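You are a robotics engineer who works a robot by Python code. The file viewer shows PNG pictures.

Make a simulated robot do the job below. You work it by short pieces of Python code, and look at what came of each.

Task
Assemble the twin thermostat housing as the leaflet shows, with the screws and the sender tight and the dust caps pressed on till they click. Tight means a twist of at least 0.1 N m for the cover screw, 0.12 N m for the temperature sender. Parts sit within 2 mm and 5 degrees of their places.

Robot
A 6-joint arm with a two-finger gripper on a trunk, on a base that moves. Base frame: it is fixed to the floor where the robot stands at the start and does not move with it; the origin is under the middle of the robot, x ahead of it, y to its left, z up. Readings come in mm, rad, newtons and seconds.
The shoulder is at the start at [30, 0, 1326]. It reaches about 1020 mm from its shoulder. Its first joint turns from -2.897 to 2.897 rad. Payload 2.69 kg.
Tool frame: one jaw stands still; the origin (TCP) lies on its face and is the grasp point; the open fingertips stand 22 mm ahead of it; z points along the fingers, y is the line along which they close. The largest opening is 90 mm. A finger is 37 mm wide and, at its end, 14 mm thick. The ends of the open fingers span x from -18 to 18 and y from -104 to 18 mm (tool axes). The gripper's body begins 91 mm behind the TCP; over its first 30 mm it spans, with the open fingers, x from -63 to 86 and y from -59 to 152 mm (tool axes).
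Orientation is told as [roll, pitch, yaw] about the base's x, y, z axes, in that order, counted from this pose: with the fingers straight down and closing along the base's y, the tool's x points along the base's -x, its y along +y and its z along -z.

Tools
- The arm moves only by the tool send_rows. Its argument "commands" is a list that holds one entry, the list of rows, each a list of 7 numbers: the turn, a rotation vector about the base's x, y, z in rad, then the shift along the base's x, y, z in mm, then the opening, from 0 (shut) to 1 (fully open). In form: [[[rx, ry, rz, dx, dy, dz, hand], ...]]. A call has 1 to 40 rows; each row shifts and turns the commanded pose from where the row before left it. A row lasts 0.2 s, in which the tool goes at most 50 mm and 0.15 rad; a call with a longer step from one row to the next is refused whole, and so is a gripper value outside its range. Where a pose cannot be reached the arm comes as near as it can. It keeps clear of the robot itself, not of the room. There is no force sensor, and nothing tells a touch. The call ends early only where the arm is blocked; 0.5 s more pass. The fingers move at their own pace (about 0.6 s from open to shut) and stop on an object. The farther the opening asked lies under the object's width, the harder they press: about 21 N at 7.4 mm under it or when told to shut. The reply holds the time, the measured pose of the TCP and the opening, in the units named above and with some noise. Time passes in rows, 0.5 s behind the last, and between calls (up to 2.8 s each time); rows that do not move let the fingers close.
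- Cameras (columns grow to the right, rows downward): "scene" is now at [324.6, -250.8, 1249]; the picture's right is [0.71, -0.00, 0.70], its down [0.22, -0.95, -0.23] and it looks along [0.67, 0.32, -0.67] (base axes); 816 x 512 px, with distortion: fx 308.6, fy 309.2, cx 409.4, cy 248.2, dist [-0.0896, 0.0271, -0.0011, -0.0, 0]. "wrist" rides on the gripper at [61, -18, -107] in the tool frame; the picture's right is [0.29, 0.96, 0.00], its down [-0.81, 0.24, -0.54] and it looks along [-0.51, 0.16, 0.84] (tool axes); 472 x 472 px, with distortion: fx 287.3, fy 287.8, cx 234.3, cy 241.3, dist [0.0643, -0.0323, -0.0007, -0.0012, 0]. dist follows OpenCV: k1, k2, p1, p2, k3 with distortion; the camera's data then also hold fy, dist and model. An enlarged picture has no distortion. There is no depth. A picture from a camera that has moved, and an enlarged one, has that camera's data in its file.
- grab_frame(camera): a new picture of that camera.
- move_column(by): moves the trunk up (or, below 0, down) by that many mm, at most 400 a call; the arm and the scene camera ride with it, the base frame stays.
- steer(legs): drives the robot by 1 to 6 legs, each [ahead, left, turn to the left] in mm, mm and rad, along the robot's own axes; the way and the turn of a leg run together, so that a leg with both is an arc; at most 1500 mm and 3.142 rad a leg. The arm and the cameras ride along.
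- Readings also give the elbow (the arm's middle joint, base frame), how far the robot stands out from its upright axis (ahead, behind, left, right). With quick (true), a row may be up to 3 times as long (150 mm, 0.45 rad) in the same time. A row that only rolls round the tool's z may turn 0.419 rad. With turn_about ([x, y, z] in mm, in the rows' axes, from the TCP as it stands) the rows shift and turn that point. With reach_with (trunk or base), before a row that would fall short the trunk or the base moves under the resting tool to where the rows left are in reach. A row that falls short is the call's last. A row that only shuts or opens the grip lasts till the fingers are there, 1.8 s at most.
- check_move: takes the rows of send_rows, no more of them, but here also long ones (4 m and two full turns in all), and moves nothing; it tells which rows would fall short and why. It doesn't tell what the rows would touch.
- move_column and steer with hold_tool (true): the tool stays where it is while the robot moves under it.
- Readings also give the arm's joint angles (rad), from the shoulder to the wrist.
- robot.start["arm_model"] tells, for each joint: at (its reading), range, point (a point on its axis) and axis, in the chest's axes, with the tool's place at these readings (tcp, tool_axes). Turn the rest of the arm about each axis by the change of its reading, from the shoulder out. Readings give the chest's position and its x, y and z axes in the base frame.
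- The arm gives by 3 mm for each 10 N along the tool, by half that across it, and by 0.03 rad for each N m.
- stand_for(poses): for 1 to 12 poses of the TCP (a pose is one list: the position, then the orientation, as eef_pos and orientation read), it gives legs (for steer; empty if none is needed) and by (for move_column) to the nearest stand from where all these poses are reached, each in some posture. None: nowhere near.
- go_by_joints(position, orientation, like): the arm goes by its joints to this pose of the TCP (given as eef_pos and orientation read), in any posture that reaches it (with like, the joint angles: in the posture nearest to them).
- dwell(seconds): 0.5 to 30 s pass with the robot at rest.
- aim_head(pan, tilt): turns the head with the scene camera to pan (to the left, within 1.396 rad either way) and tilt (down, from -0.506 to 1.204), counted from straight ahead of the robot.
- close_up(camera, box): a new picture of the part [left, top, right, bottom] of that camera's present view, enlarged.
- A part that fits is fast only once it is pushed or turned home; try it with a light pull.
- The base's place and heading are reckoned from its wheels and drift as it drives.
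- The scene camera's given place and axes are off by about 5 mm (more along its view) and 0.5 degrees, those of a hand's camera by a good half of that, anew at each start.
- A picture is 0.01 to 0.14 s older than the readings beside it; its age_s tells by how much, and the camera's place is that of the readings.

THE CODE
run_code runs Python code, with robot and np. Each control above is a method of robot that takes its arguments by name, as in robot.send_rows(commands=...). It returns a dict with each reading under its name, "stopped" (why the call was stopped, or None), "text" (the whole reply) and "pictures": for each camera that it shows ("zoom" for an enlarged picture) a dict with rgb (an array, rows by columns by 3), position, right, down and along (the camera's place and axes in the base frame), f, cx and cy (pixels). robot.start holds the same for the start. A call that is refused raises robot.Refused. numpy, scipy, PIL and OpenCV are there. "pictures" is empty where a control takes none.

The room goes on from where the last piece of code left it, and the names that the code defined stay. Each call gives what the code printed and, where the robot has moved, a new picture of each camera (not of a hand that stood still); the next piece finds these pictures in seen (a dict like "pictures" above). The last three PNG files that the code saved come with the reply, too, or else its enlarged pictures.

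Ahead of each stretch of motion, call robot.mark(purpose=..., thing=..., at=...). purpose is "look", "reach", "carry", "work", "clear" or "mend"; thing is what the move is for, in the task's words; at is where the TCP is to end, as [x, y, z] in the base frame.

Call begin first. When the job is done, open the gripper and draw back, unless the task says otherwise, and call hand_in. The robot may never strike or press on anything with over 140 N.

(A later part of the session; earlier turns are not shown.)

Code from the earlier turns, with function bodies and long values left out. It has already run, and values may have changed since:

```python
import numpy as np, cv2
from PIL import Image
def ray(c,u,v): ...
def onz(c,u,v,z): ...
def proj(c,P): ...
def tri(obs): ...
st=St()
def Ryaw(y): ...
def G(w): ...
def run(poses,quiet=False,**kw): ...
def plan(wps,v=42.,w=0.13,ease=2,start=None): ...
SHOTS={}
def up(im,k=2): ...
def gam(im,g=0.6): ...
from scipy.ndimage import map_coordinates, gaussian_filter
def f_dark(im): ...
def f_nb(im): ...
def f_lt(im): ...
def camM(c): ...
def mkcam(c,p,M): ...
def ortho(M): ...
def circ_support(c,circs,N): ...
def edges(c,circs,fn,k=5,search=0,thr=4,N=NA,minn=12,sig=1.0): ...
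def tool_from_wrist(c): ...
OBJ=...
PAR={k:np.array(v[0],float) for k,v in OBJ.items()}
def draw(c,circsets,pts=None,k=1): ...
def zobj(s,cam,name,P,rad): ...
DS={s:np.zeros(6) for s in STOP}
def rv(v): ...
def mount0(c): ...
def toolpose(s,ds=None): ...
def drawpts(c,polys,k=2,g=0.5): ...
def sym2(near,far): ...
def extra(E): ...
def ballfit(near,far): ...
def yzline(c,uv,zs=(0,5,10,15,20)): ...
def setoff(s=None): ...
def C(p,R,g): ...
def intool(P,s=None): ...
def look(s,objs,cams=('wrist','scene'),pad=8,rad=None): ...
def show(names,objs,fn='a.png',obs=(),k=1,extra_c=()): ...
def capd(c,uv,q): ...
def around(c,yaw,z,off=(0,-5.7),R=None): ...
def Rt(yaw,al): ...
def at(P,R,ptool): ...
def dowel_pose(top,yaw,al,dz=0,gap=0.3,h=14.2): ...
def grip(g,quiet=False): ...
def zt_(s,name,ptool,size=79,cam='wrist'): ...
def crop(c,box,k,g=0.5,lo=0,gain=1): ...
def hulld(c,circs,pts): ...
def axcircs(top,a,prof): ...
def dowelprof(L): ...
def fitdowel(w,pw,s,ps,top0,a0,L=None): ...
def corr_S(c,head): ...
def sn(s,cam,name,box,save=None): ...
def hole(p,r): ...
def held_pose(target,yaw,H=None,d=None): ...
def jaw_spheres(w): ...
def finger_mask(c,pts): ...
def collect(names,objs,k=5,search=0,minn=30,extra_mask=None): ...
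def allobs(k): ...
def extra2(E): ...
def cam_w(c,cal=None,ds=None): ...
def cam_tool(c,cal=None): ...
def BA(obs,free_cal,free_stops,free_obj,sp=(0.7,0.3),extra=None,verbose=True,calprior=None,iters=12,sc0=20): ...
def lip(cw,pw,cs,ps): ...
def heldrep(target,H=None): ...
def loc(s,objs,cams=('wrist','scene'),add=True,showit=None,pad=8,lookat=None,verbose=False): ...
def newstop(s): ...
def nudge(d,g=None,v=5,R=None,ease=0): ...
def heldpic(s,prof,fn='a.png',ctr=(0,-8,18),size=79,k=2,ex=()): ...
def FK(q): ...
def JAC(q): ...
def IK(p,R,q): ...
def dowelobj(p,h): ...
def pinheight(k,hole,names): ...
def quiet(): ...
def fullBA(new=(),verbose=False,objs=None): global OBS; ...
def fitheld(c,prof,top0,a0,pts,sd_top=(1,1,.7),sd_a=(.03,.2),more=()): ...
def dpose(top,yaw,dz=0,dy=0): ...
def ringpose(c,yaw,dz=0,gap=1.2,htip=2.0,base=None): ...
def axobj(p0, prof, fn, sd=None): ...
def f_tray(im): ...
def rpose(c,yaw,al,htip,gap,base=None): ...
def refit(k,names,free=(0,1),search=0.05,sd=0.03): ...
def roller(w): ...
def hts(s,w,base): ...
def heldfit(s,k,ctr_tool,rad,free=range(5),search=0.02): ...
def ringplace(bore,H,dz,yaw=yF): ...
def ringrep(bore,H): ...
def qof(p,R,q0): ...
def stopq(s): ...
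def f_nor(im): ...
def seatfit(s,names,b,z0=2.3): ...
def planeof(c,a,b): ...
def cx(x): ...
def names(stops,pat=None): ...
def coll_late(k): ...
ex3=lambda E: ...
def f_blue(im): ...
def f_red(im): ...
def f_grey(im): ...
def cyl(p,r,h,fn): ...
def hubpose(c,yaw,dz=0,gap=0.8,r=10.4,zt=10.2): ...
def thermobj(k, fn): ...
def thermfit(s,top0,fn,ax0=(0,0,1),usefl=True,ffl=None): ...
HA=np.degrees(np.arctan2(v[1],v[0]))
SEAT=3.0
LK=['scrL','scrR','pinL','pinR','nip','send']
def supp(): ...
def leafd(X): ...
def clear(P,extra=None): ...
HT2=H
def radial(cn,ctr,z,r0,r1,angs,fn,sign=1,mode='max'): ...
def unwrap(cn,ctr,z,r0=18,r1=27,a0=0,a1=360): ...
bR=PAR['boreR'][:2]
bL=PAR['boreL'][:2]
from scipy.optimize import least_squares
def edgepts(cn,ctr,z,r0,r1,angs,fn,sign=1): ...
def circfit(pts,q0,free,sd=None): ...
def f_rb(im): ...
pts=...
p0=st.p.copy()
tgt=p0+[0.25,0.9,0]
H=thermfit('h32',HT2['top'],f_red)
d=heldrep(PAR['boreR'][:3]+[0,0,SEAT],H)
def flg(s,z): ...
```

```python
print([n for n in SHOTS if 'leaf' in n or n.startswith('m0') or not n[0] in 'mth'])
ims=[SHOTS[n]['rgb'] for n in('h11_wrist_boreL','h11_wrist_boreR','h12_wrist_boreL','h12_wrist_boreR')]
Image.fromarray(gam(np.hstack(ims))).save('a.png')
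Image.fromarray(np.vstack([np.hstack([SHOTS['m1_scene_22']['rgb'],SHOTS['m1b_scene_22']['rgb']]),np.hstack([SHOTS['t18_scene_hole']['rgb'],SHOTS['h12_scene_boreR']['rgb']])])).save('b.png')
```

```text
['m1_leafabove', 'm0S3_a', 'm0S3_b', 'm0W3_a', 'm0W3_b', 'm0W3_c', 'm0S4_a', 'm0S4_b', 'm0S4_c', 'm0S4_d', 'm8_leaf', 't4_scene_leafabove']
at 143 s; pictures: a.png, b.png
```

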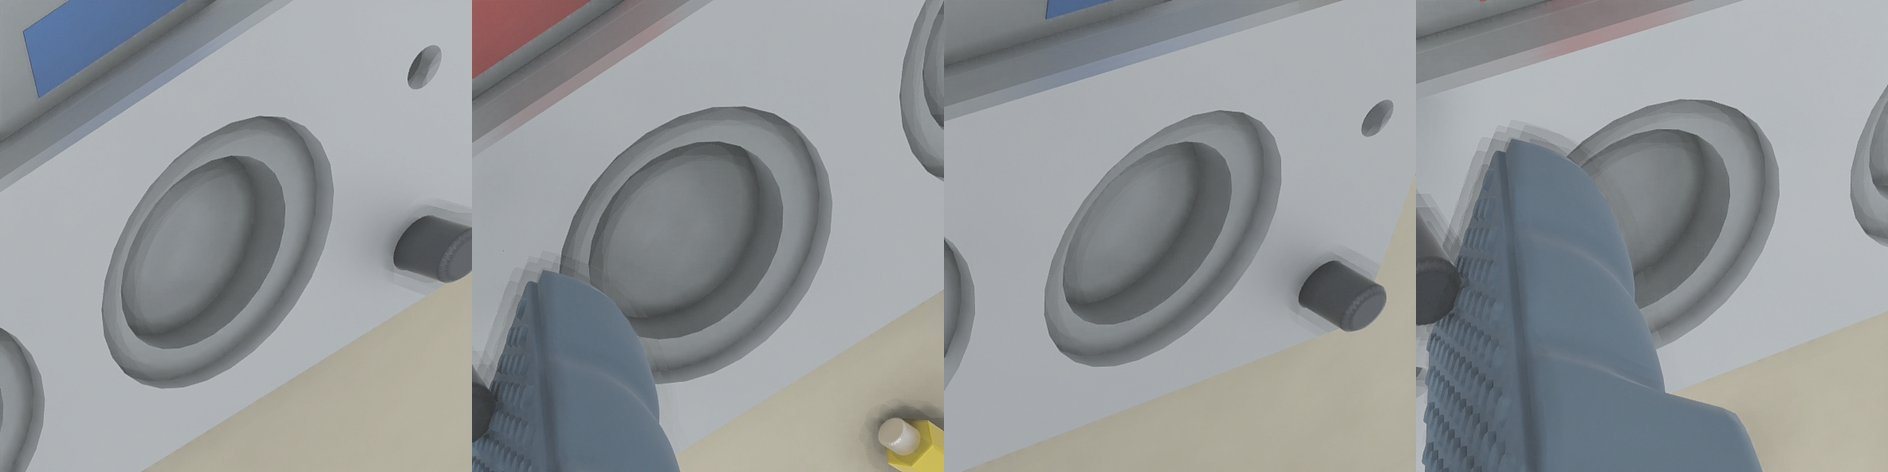

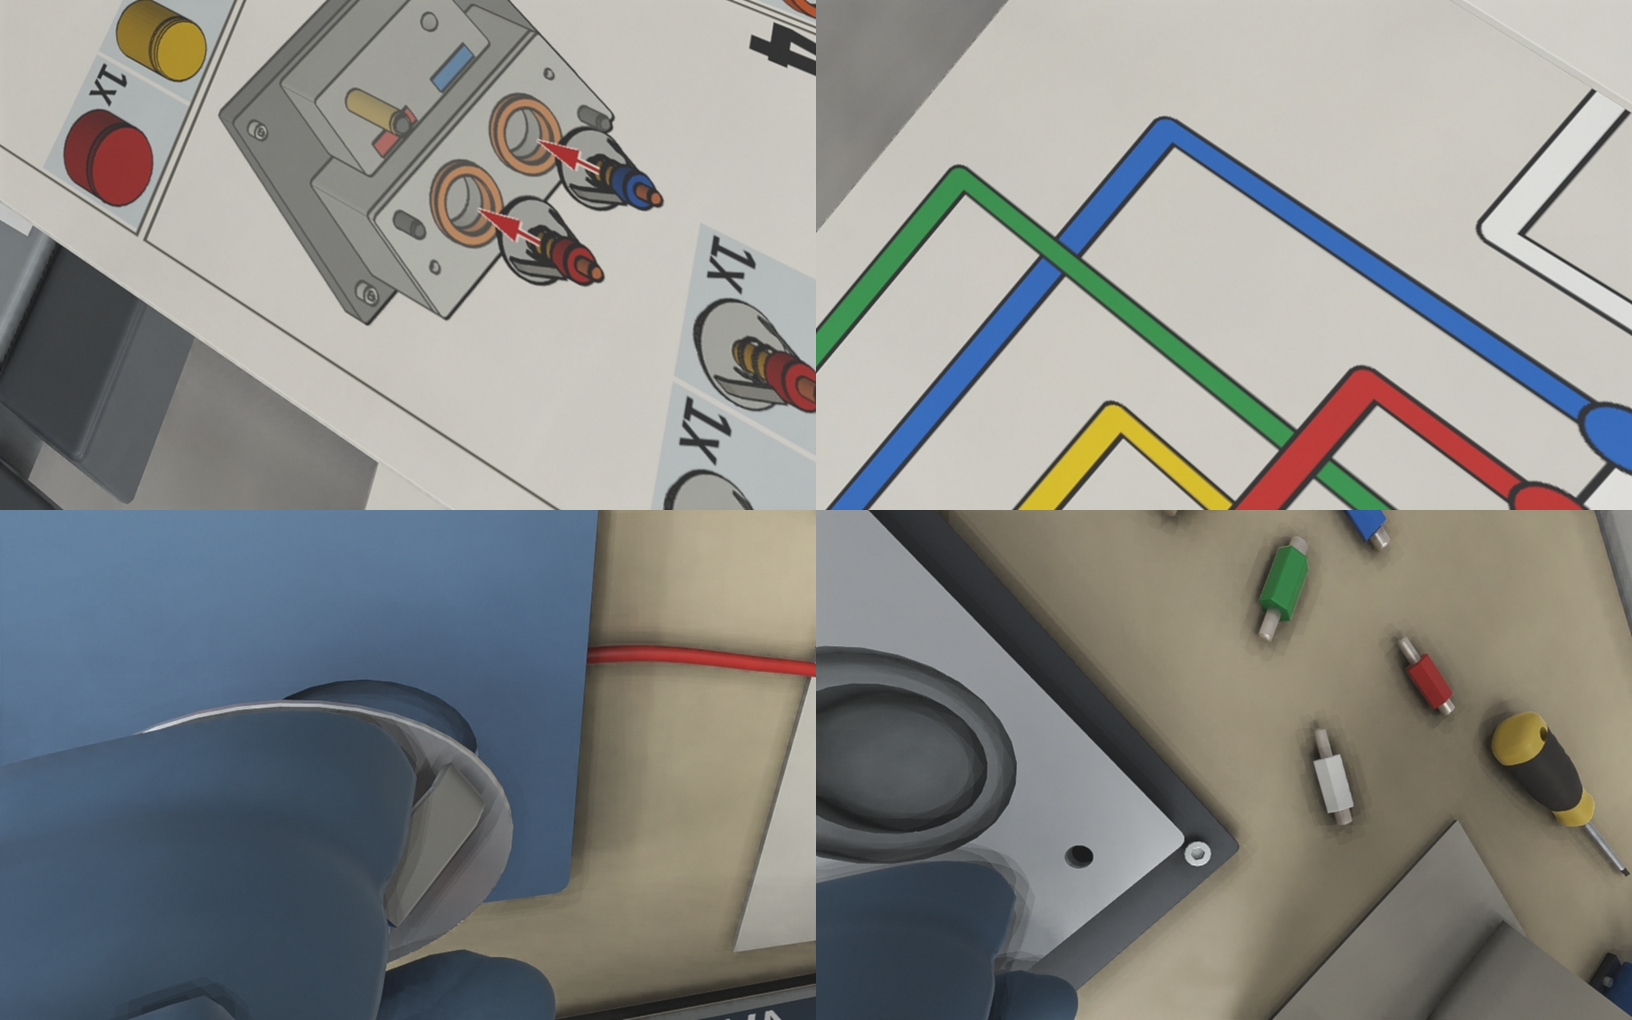

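```python
p0=st.p.copy();tgt=p0+[0,0.3,-3.5]
robot.mark(purpose='work',thing='red thermostat',at=[float(x) for x in tgt])
run([(p0+[0,0.3,-1.8],st.R,G(10)),(tgt,st.R,G(10))])
o=loc('h33',LK)
H=thermfit('h33',HT2['top'],f_red);d=heldrep(PAR['boreR'][:3]+[0,0,SEAT],H)
flg('h33',932.8+d[2])
```

```text
t 144.0 cmd [565.74 349.62 958.53] [-0.0, 0.001, 1.827] meas [565.3, 347.8, 962.6] [-0.004, -0.005, 1.822] err [-0.44 -1.82  4.07] w 19.8 chest [4.7, 2.8, 1325.7] J [-0.578, 1.089, 0.0, 1.41, 0.005, 0.632, -1.248]
good pts 430 in 5 poor [('wrist_pinR', 'pinR', 90, 0.8)] DS [-0.08 -0.22 -1.37 -0.27 -0.18  0.28]
true [564.64 349.   962.74] [-0.0056, -0.0034, 1.8215] cmd-true [ 1.1   0.62 -4.21] [-5.68  4.05  5.64]
in tool [  0.2  -10.85   6.05] [0.01, 0.007, 1.0] [('h33_wrist_T', 'Th', 39, 0.5), ('h33_scene_T', 'Tf', 28, 0.3)]
part end - target [-0.46  0.03 -1.58] axis [-0.0, -0.007, -1.0]
h33 63 [-0.36 -0.54  0.49] 0.029 tool [  1.03 -10.61  30.01]
at 144 s; pictures: scene, wrist, a.png
```

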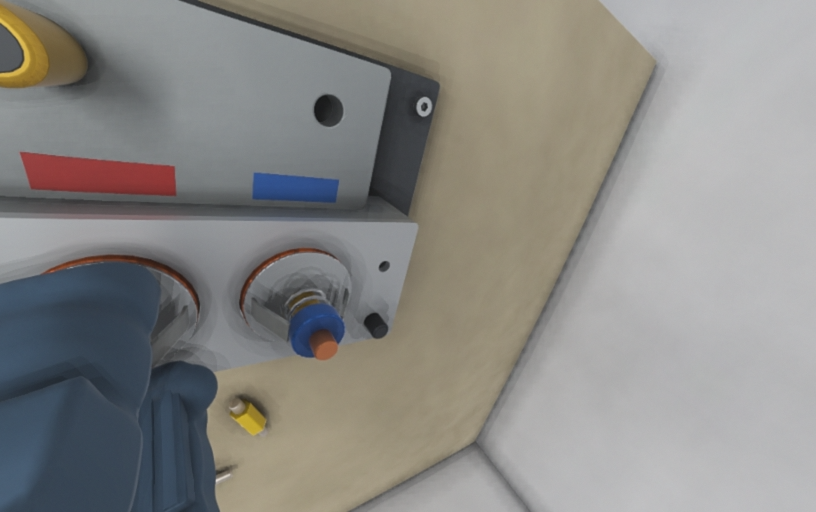

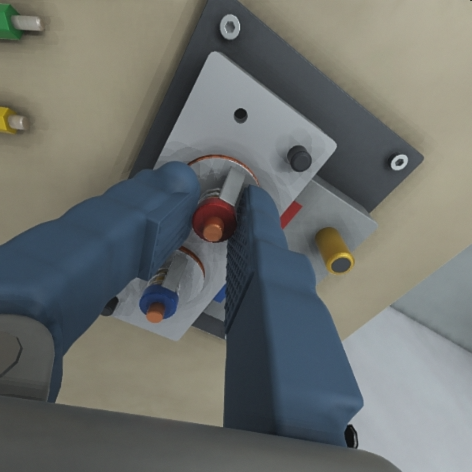

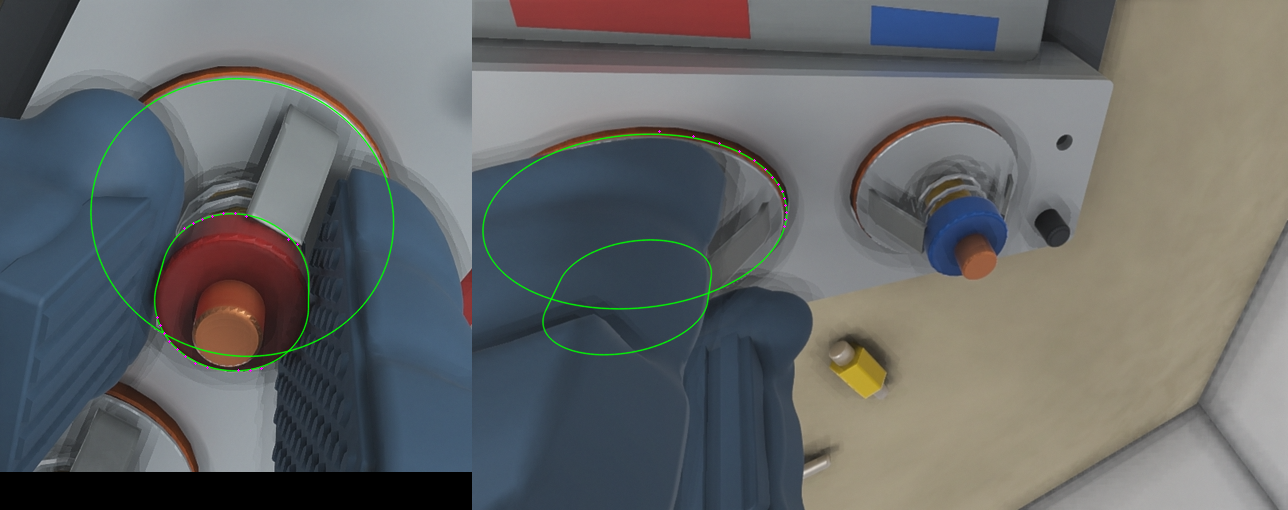

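```python
N=[n for n in SHOTS if 'cov' in n];print(N,[SHOTS[n]['rgb'].shape for n in N],[SHOTS[n].get('stop') for n in N])
def mosaic(N,fn,cols=2,g=True,k=1):
    ims=[up(gam(SHOTS[n]['rgb']) if g else SHOTS[n]['rgb'],k) if isinstance(n,str) else n for n in N]
    Hh=max(i.shape[0] for i in ims);Ww=max(i.shape[1] for i in ims)
    ims=[np.pad(i,((0,Hh-i.shape[0]),(0,Ww-i.shape[1]),(0,0))) for i in ims]
    while len(ims)%cols: ims.append(ims[0]*0)
    Image.fromarray(np.vstack([np.hstack(ims[i:i+cols]) for i in range(0,len(ims),cols)])).save(fn)
mosaic(N,'a.png');mosaic(['m1_leafabove','t4_scene_leafabove','m8_leaf','m1_scene_12'],'b.png',g=False)
```

```text
['m1_cover', 'h1_wrist_cov', 'h11_scene_cov', 'h15_scene_cov', 'h20_scene_cov'] [(472, 472, 3), (472, 472, 3), (510, 816, 3), (510, 816, 3), (510, 816, 3)] ['m1', 'h1', 'h11', 'h15', 'h20']
at 144 s; pictures: a.png, b.png
```

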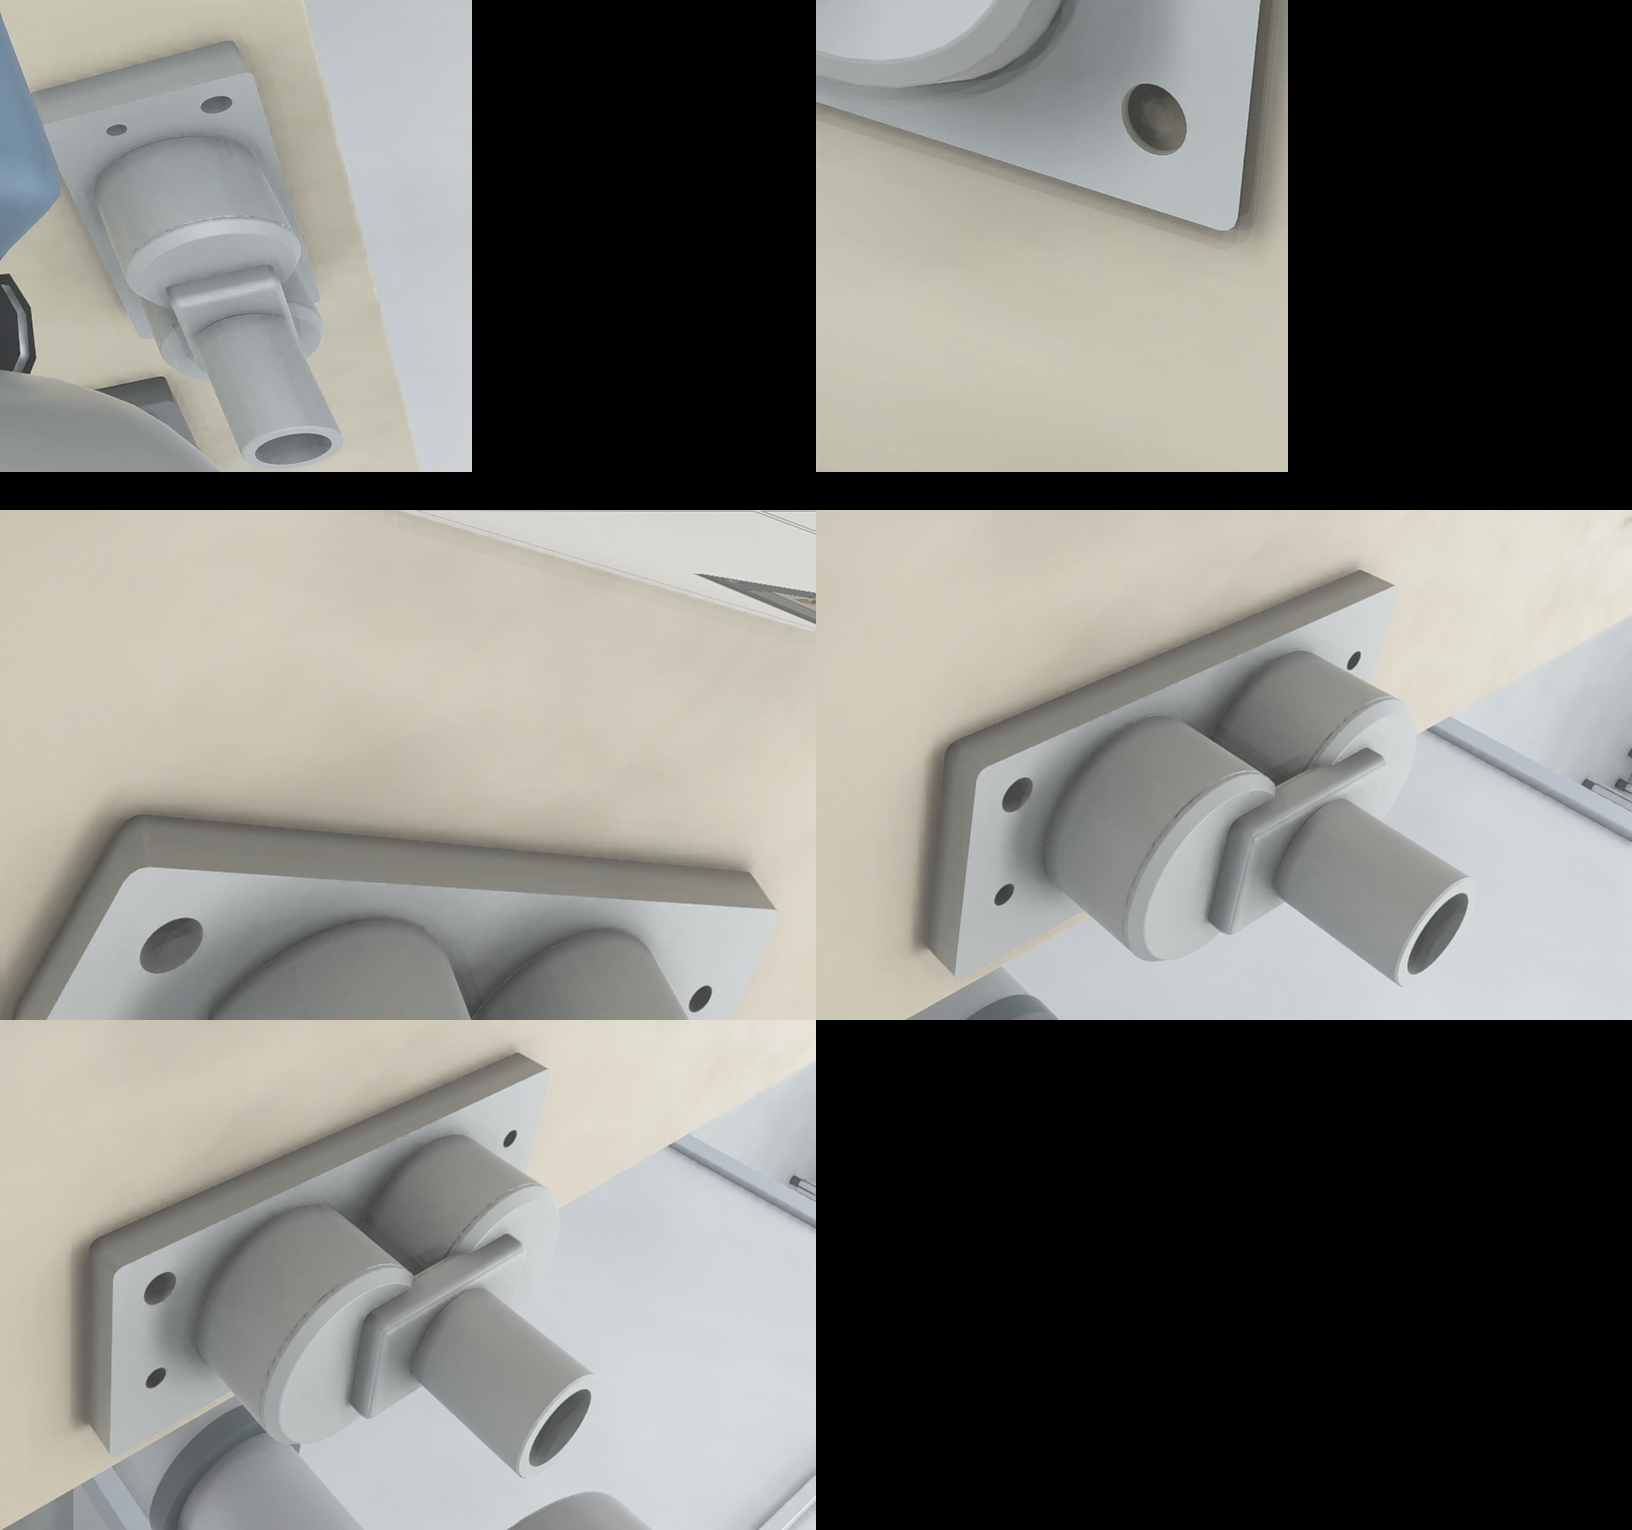

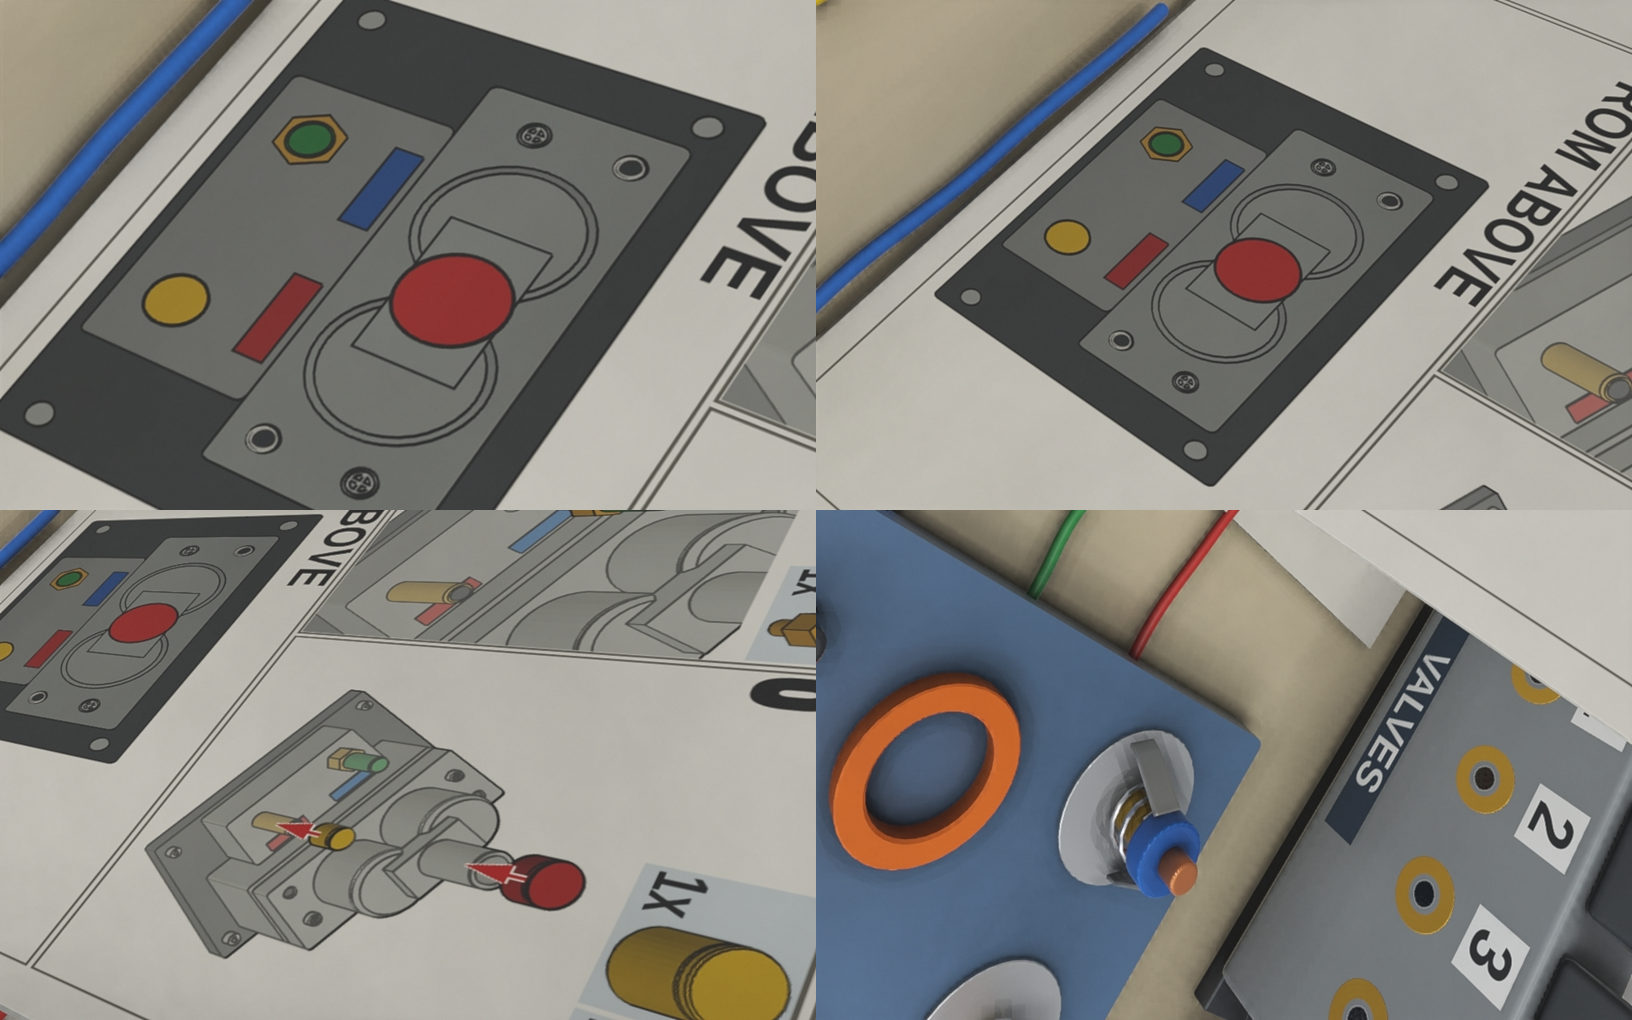

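```python
HC=(PAR['dowL'][:2]+PAR['dowR'][:2]+PAR['scrL'][:2]+PAR['scrR'][:2])/4;HA_=np.radians(HA)
def loc2(P,c=HC,a=HA_): d=np.array(P[:2])-c;return np.array([d@[np.cos(a),np.sin(a)],d@[-np.sin(a),np.cos(a)]])
print(HC,[loc2(PAR[k]).round(2).tolist() for k in('dowL','dowR','scrL','scrR','boreL','boreR','send','nip')])
CW=lambda n:cam_w(SHOTS[n])
print('neck',tri([(CW('m1_cover'),293,448),(CW('h15_scene_cov'),621,422),(CW('h20_scene_cov'),559,405)]))
print('scrR',tri([(CW('m1_cover'),116,130),(CW('h15_scene_cov'),538,150),(CW('h20_scene_cov'),510,118),(CW('h11_scene_cov'),700,488)]))
print('dowL',tri([(CW('h1_wrist_cov'),338,119),(CW('h15_scene_cov'),201,285),(CW('h20_scene_cov'),160,268),(CW('h11_scene_cov'),171,435)]))
print(onz(CW('m1_cover'),216,104,892.4),onz(CW('h15_scene_cov'),188,384,892.4))
```

```text
[576.37 382.21] [[72.8, -21.9], [-72.78, 21.91], [72.77, 11.98], [-72.79, -11.98], [30.94, -0.0], [-30.9, -0.0], [39.75, 77.73], [-39.91, 77.73]]
neck (array([429.88, 117.05, 963.35]), [0.05, 0.2, 0.21])
scrR (array([440.82,  44.28, 890.56]), [0.28, 0.38, 0.12, 0.55])
dowL (array([455.21, 191.5 , 891.57]), [0.09, 0.14, 0.08, 0.2])
[406.66  41.39 892.4 ] [422.46 193.   892.4 ]
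at 144 s; pictures: none, as the robot has not moved
```

```python
def covP(q,u,v,h=0): a=q[3];return np.array([q[0]+u*np.cos(a)-v*np.sin(a),q[1]+u*np.sin(a)+v*np.cos(a),q[2]+h])
DL,DRr,SL,SR=(72.79,-21.9),(-72.79,21.9),(72.78,11.98),(-72.78,-11.98)
ob=[('m1_cover',DRr,0,216,104),('m1_cover',SR,0,116,130),('h15_scene_cov',DL,0,201,285),('h15_scene_cov',SL,0,188,384),('h15_scene_cov',SR,0,538,150),('h20_scene_cov',DL,0,160,268),('h20_scene_cov',SL,0,156,358),('h20_scene_cov',SR,0,510,118),('h11_scene_cov',DL,0,171,435),('h11_scene_cov',SR,0,700,488),('h1_wrist_cov',DL,0,338,119),('m1_cover',(0,0),1,293,448),('h15_scene_cov',(0,0),1,621,422),('h20_scene_cov',(0,0),1,559,405)]
def f(q):
    r=[]
    for n,uv,hh,u,v in ob:
        o_,d_=ray(CW(n),u,v);X=covP(q,*uv,hh*q[4])-o_;r+=list(X-d_*(X@d_))
    return np.array(r)
s=least_squares(f,[430,118,891,1.55,72]);QC=s.x;print(QC,np.degrees(QC[3]),np.abs(s.fun).max())
def covcircs(q,RD=28,HD=33,RN=16,HB=40):
    return [[(*covP(q,*uv),r)] for uv,r in((DL,5.4),(DRr,5.4),(SL,3.3),(SR,3.3))]+[[(*covP(q,u,0,0),RD),(*covP(q,u,0,HD-2),RD)] for u in(-30.9,30.9)]+[[(*covP(q,0,0,q[4]),RN)],[(*covP(q,0,0,HB),RN)]]
mosaic([draw(CW(n),covcircs(QC)) for n in('h15_scene_cov','h20_scene_cov','m1_cover','h1_wrist_cov')],'a.png')
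```

```text
[430.61 118.18 890.65   1.55  72.82] 88.71465929911204 1.0802604948701955
at 144 s; pictures: a.png
```

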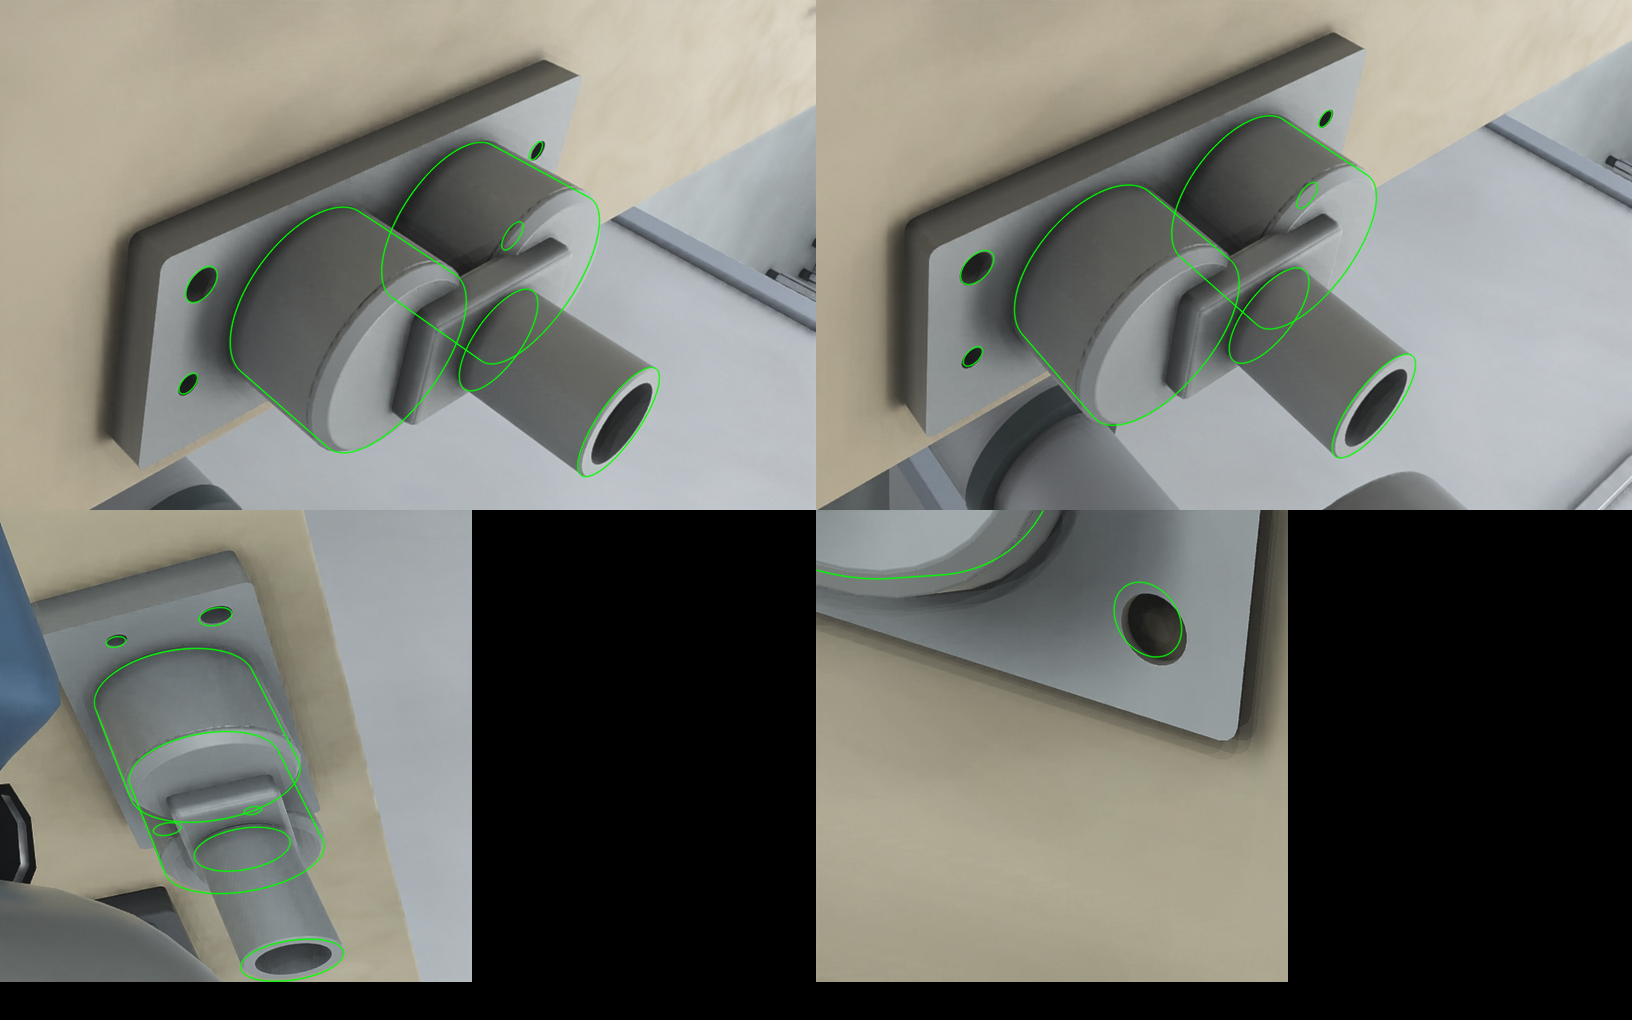

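```python
cwT=cam_tool(SHOTS['h33_wrist']);csT=cam_tool(SHOTS['h33_scene'])
imw=up(SHOTS['h33_wrist']['rgb'],1).copy();ims=SHOTS['h33_scene']['rgb'].copy()
for yw,col in((88.7,(255,0,0)),(104,(0,255,0)),(120,(255,255,0))):
    p,R=at(covP(QC,0,0,72.8),Ryaw(np.radians(yw)),[0,-16.3,-6.5])
    for uv in(DL,DRr,SL,SR):
        X=(covP(QC,*uv)-p)@R
        for c,im in((cwT,imw),(csT,ims)):
            u,v=proj(c,X)[0];cv2.circle(im,(int(u),int(v)),4,col,-1)
mosaic([imw,ims],'a.png')
```

```text
at 144 s; pictures: a.png
```

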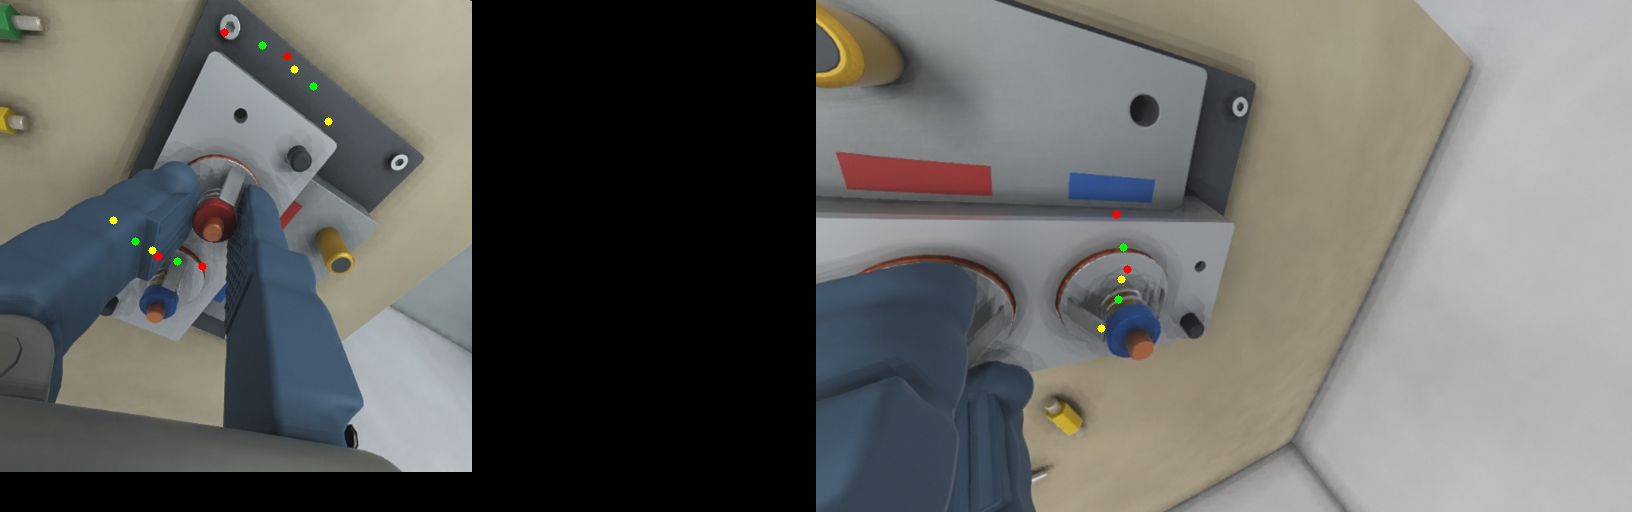

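```python
cw=CW('h33_wrist');csn=CW('h33_scene')
print(tri([(cw,230,27),(CW('h26_wrist'),0,0)]) if False else '')
B={'bRB':tri([(cw,230,27),(CW('h1_scene'),315,189)]),'bRF':tri([(cw,399,162),(CW('h1_scene'),117,224.5)]),'bLF':tri([(csn,424,106),(CW('h26_wrist'),310,239)]),'bLB':tri([(CW('h24_scene'),299,246),(CW('h26_scene'),290,229)])}
for k,v in B.items(): print(k,v,loc2(v[0]))
for k in('bRB','bRF'): zobj('h33','wrist',k,B[k][0],10)
zobj('h33','scene','bLF',B['bLF'][0],10)
mosaic(['h33_wrist_bRB','h33_wrist_bRF','h33_scene_bLF','h1_scene_bolt','h1_wrist_boltR','h1_wrist_boltL'],'a.png')
```

```text
bRB (array([609.21, 282.43, 892.71]), [0.12, 0.12]) [-99.02 -35.07]
bRF (array([484.15, 285.42, 893.18]), [0.15, 0.15]) [-98.84  90.02]
bLF (array([488.46, 483.95, 892.51]), [0.28, 0.28]) [99.74 90.17]
bLB (array([615.67, 480.18, 890.02]), [0.06, 0.06]) [ 98.82 -37.09]
at 144 s; pictures: a.png
```

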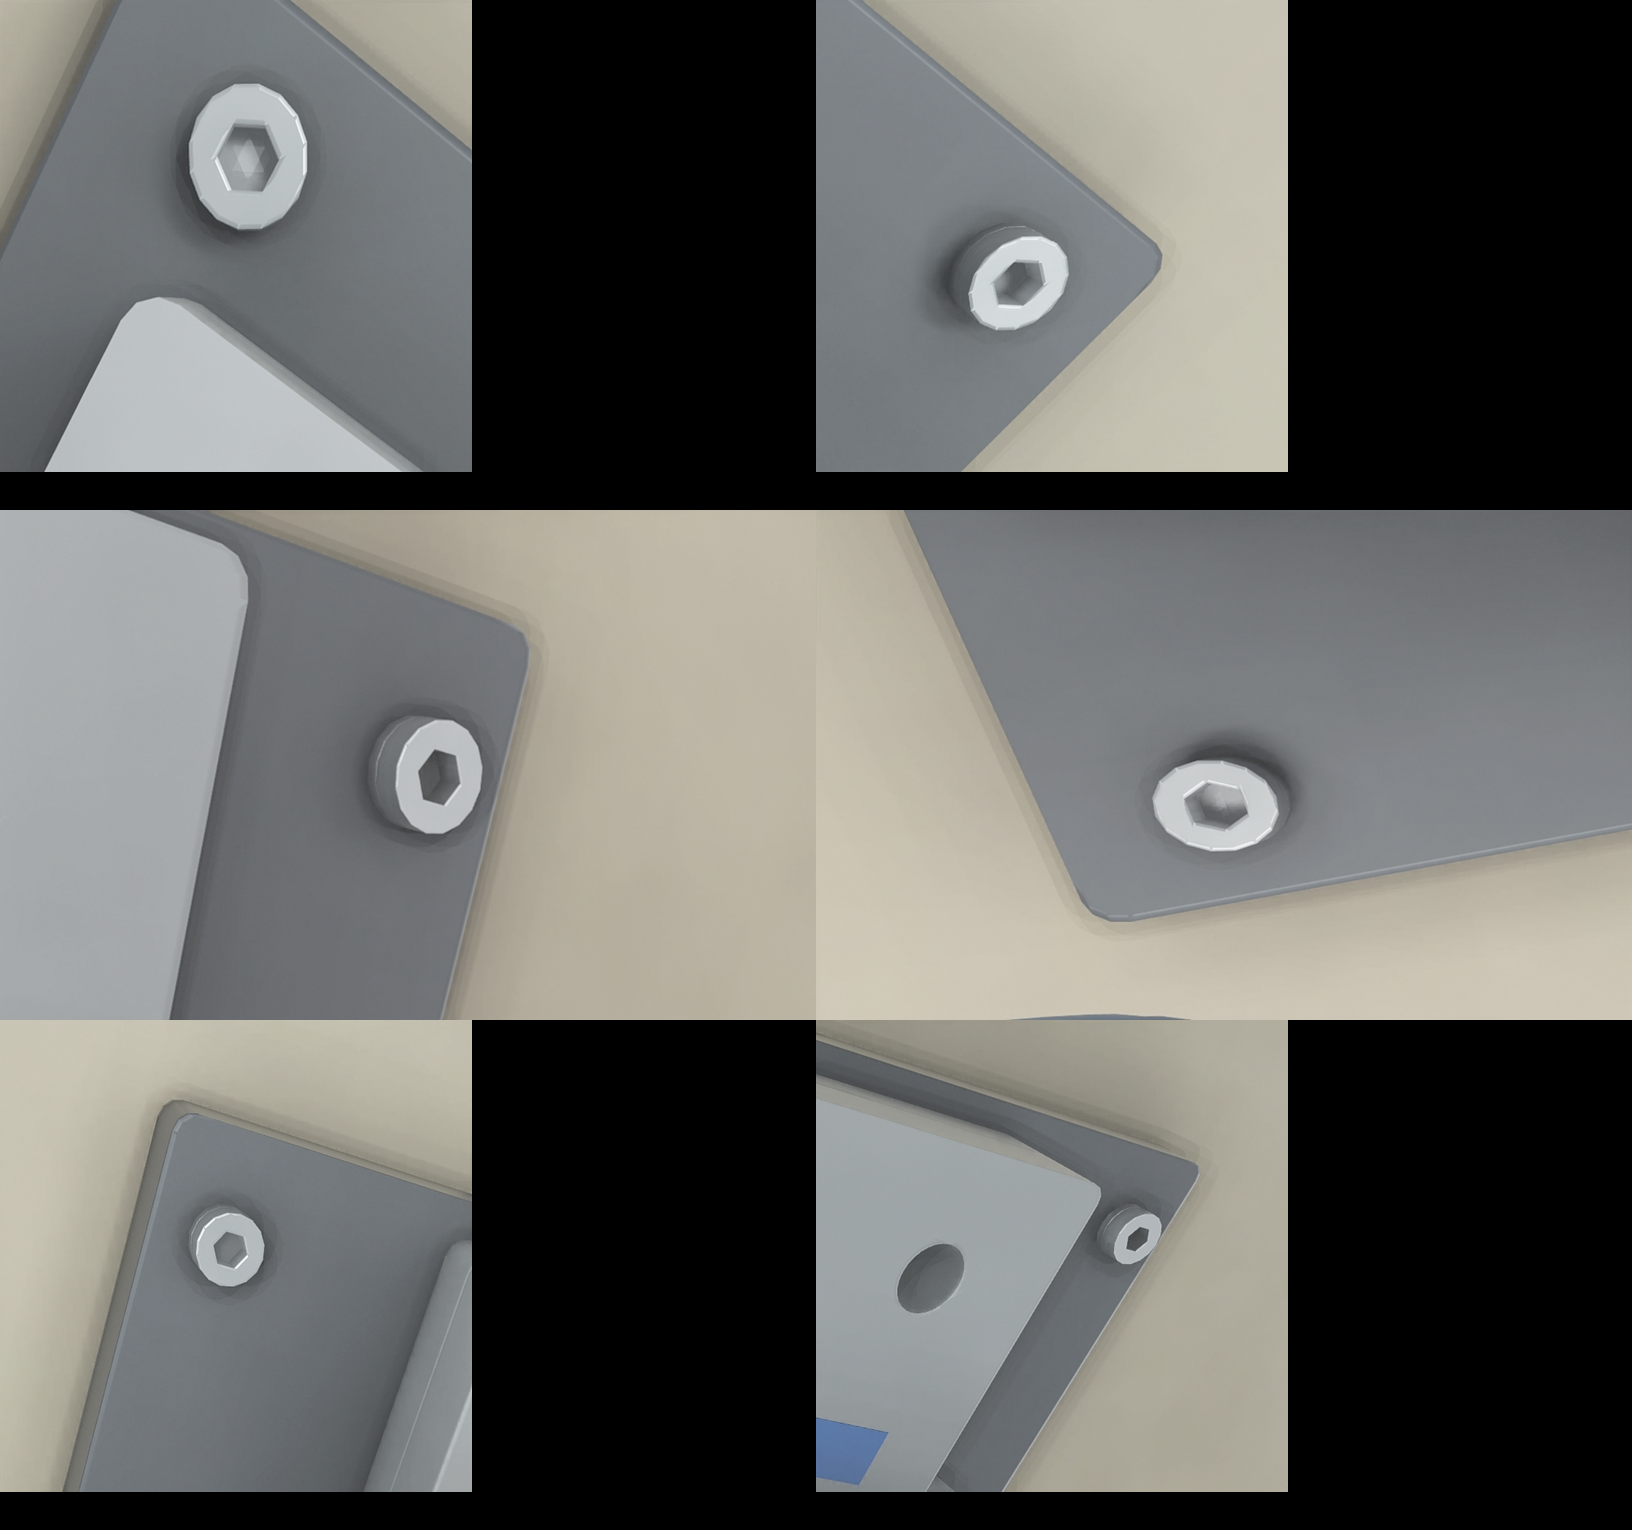

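```python
def vis(P,pre='h',excl=()):
    out=[]
    for n,c in SHOTS.items():
        if 'dist' in c or 'stop' not in c or not c['stop'].startswith(pre) or c['stop'] in excl or c['stop'] not in DS: continue
        w=cam_w(c)
        if (np.array(P)-w['position'])@w['along']<30: continue
        u,v=proj(w,P)[0];Hh,Ww=c['rgb'].shape[:2]
        if 10<u<Ww-10 and 10<v<Hh-10: out.append(n)
    return out
QH=np.array([*HC,929.3,HA_])
for k,(u,v) in dict(bRB=(-99,-35.1),bRF=(-99,90.1),bLF=(99,90.1),bLB=(99,-35.1)).items():
    P_=covP(QH,u,v,893-929.3);OBJ[k]=([*P_,5.0],lambda q:[tuple(q)],f_lt,np.array([.5,.5,.7,.3]));PAR[k]=np.array(OBJ[k][0])
    N=vis(P_)
    try: refit(k,N,free=(0,1,2,3),search=0.006);print(loc2(PAR[k]))
    except Exception as e: print(k,e)
```

```text
bRB [609.12 282.76 894.38   4.9 ] [('h1_scene_hR', 90, 0.3), ('h1_scene_hR2', 90, 0.3), ('h2_scene_boreR', 67, 0.3), ('h3_scene_boreL', 66, 0.2), ('h3_scene_boreR', 63, 0.0), ('h4_scene_boreL', 65, 0.3), ('h4_scene_boreR', 62, 0.3), ('h5_scene_boreL', 65, 0.3), ('h5_scene_boreR', 62, 0.3), ('h6_scene_boreL', 65, 0.3), ('h6_scene_boreR', 63, 0.3), ('h7_scene_boreL', 65, 0.3), ('h7_scene_boreR', 62, 0.3), ('h8_scene_boreL', 65, 0.3), ('h8_scene_boreR', 62, 0.3), ('h9_scene_boreL', 64, 0.0), ('h9_scene_boreR', 62, 0.2), ('h10_scene_boreL', 64, 0.0), ('h10_scene_boreR', 60, 0.3), ('h11_wrist_scrR', 37, 0.8), ('h11_wrist_held', 37, 0.5), ('h12_scene_boreR', 90, 0.2), ('h13_scene_boreR', 90, 0.2), ('h14_scene_boreR', 90, 0.2), ('h15_scene_HrA', 90, 0.3), ('h17_scene_HrA', 90, 0.3), ('h19_scene_HrA', 90, 0.3), ('h20_scene_HrA', 90, 0.2), ('h23_scene_rz', 78, 0.3), ('h33_wrist_bRB', 90, 0.8)]
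[-98.68 -34.97]
bRF [484.44 285.5  894.4    4.9 ] [('h1_scene_bolt', 90, 0.5), ('h1_wrist_boltR', 90, 0.5), ('h15_scene_boreR', 90, 0.0), ('h15_scene_pinR', 78, 0.5), ('h15_scene_HrA', 90, 0.3), ('h16_scene_boreR', 90, 0.2), ('h17_scene_boreR', 90, 0.1), ('h17_scene_HrA', 90, 0.0), ('h18_scene_boreR', 90, 0.2), ('h19_scene_boreR', 90, 0.0), ('h19_scene_HrA', 90, 0.3), ('h20_scene_pinR', 90, 0.5), ('h20_scene_HrA', 90, 0.2), ('h21_scene_pinR', 90, 0.5), ('h22_scene_pinR', 90, 0.7), ('h23_scene_pinR', 90, 0.2), ('h23_scene_rz', 90, 0.3), ('h33_wrist_bRF', 90, 1.0)]
[-98.75  89.74]
bLF [488.91 482.95 893.99   4.95] [('h1_wrist_boltL', 90, 1.0), ('h33_scene_bLF', 90, 0.3)]
[98.75 89.69]
bLB [613.38 480.06 894.48   4.95] [('h2_wrist_dowL', 50, 0.3), ('h5_wrist_held', 25, 0.3), ('h6_wrist_held', 34, 0.4), ('h7_scene_boreL', 70, 0.2), ('h7_wrist_held', 34, 0.2), ('h8_scene_boreL', 90, 0.2), ('h9_wrist_dowL', 74, 0.2), ('h15_wrist_pinL', 58, 0.5), ('h16_wrist_pinL', 52, 0.3), ('h17_wrist_pinL', 51, 0.8), ('h19_wrist_pinL', 60, 0.5), ('h24_scene_pinL', 90, 0.2), ('h24_scene_T', 90, 0.3), ('h24_scene_rgL', 90, 0.3), ('h25_scene_pinL', 83, 0.2), ('h25_scene_T', 90, 0.3), ('h26_scene_pinL', 90, 1.0), ('h26_scene_T', 90, 0.2)]
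[ 98.65 -34.81]
at 144 s; pictures: none, as the robot has not moved
```

```python
PAR['bLF'][2]=894.4
LK2=['nip','send','bRB','bRF','bLF','bLB']
p0=st.p.copy();ey=st.R[:,1].copy();ey[2]=0
robot.mark(purpose='clear',thing='red thermostat',at=[float(x) for x in p0+ey*3+[0,0,45]])
run([(p0+[0,0,2.5],st.R,G(30))],quiet=True)
yC=np.radians(95);st.dp=np.array([0.5,-0.3,-2.]);st.dR=rv(np.array([-2,0,5.])/1000)
def neckpose(q,dz=0,gap=1.0): return at(covP(q,0,0,72.8+dz),Ryaw(yC),[0,-(16.1+gap),-6.5])
p,R=neckpose(QC,dz=38,gap=3)
W=[(p0+ey*2+[0,0,8],st.R,G(30)),(p0+ey*4+[0,0,40],st.R,G(32)),([520,290,1022],Ryaw(np.radians(101)),G(40)),([435,150,1015],Ryaw(np.radians(96)),G(44)),C(p,R,G(44))]
P=plan(W);cl=clear(P);print(len(P),cl)
if min(cl)>8:
    robot.mark(purpose='reach',thing='cover',at=[float(x) for x in P[-1][0]])
    run(P)
    look('c1',[]);print(toolpose('c1')[0]-st.p)
    for cam in('wrist','scene'):
        for k,uv in(('DL',DL),('DR',DRr),('SL',SL),('SR',SR)): zobj('c1',cam,k,covP(QC,*uv),10)
        zobj('c1',cam,'neck',covP(QC,0,0,72.8),20)
    N=names(['c1']);print(N);mosaic([draw(CW(n),covcircs(QC)) for n in N],'a.png')
```

```text
10 [61, 65, 59, 66, 49, 54, 72, 89, 95, 97]
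t 147.7 cmd [412.08 116.21 992.95] [0.0, 0.002, 1.663] meas [412.3, 116.4, 995.6] [0.002, -0.001, 1.659] err [0.22 0.19 2.65] w 43.8 chest [4.3, 0.7, 1325.6] J [-0.297, 0.738, 0.0, 2.257, 0.007, 0.147, -1.37]
[-0.92  0.2   1.94]
['c1_wrist_DL', 'c1_wrist_DR', 'c1_wrist_SL', 'c1_wrist_SR', 'c1_wrist_neck', 'c1_scene_DL', 'c1_scene_SL', 'c1_scene_neck']
at 148 s; pictures: scene, wrist
```

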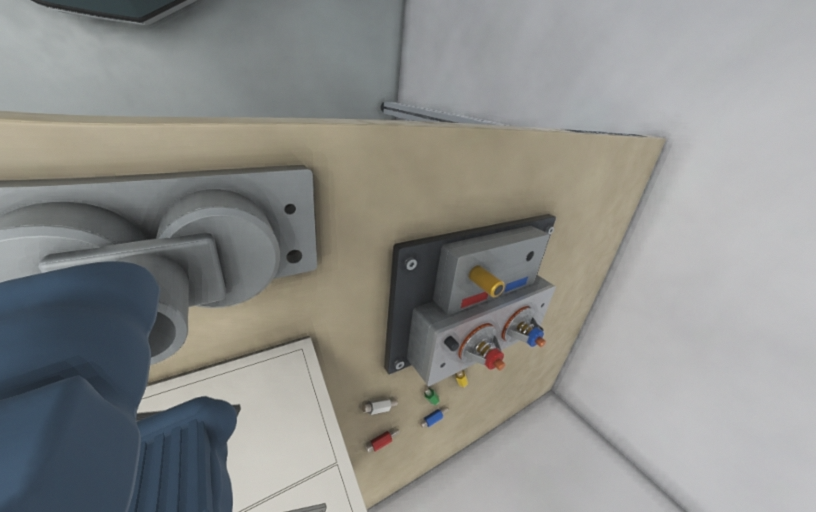

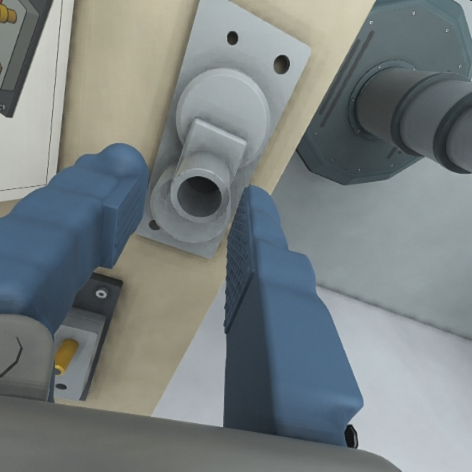

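```python
zobj('c1','scene','th',[576,382,942],45)
mosaic([draw(CW(n),covcircs(QC)) for n in['c1_wrist_DR','c1_wrist_SR','c1_wrist_neck','c1_wrist_DL']],'a.png',cols=4)
mosaic([draw(CW(n),covcircs(QC)) for n in['c1_scene_DL','c1_scene_neck']]+['c1_scene_th'],'b.png')
```

```text
at 148 s; pictures: a.png, b.png
```

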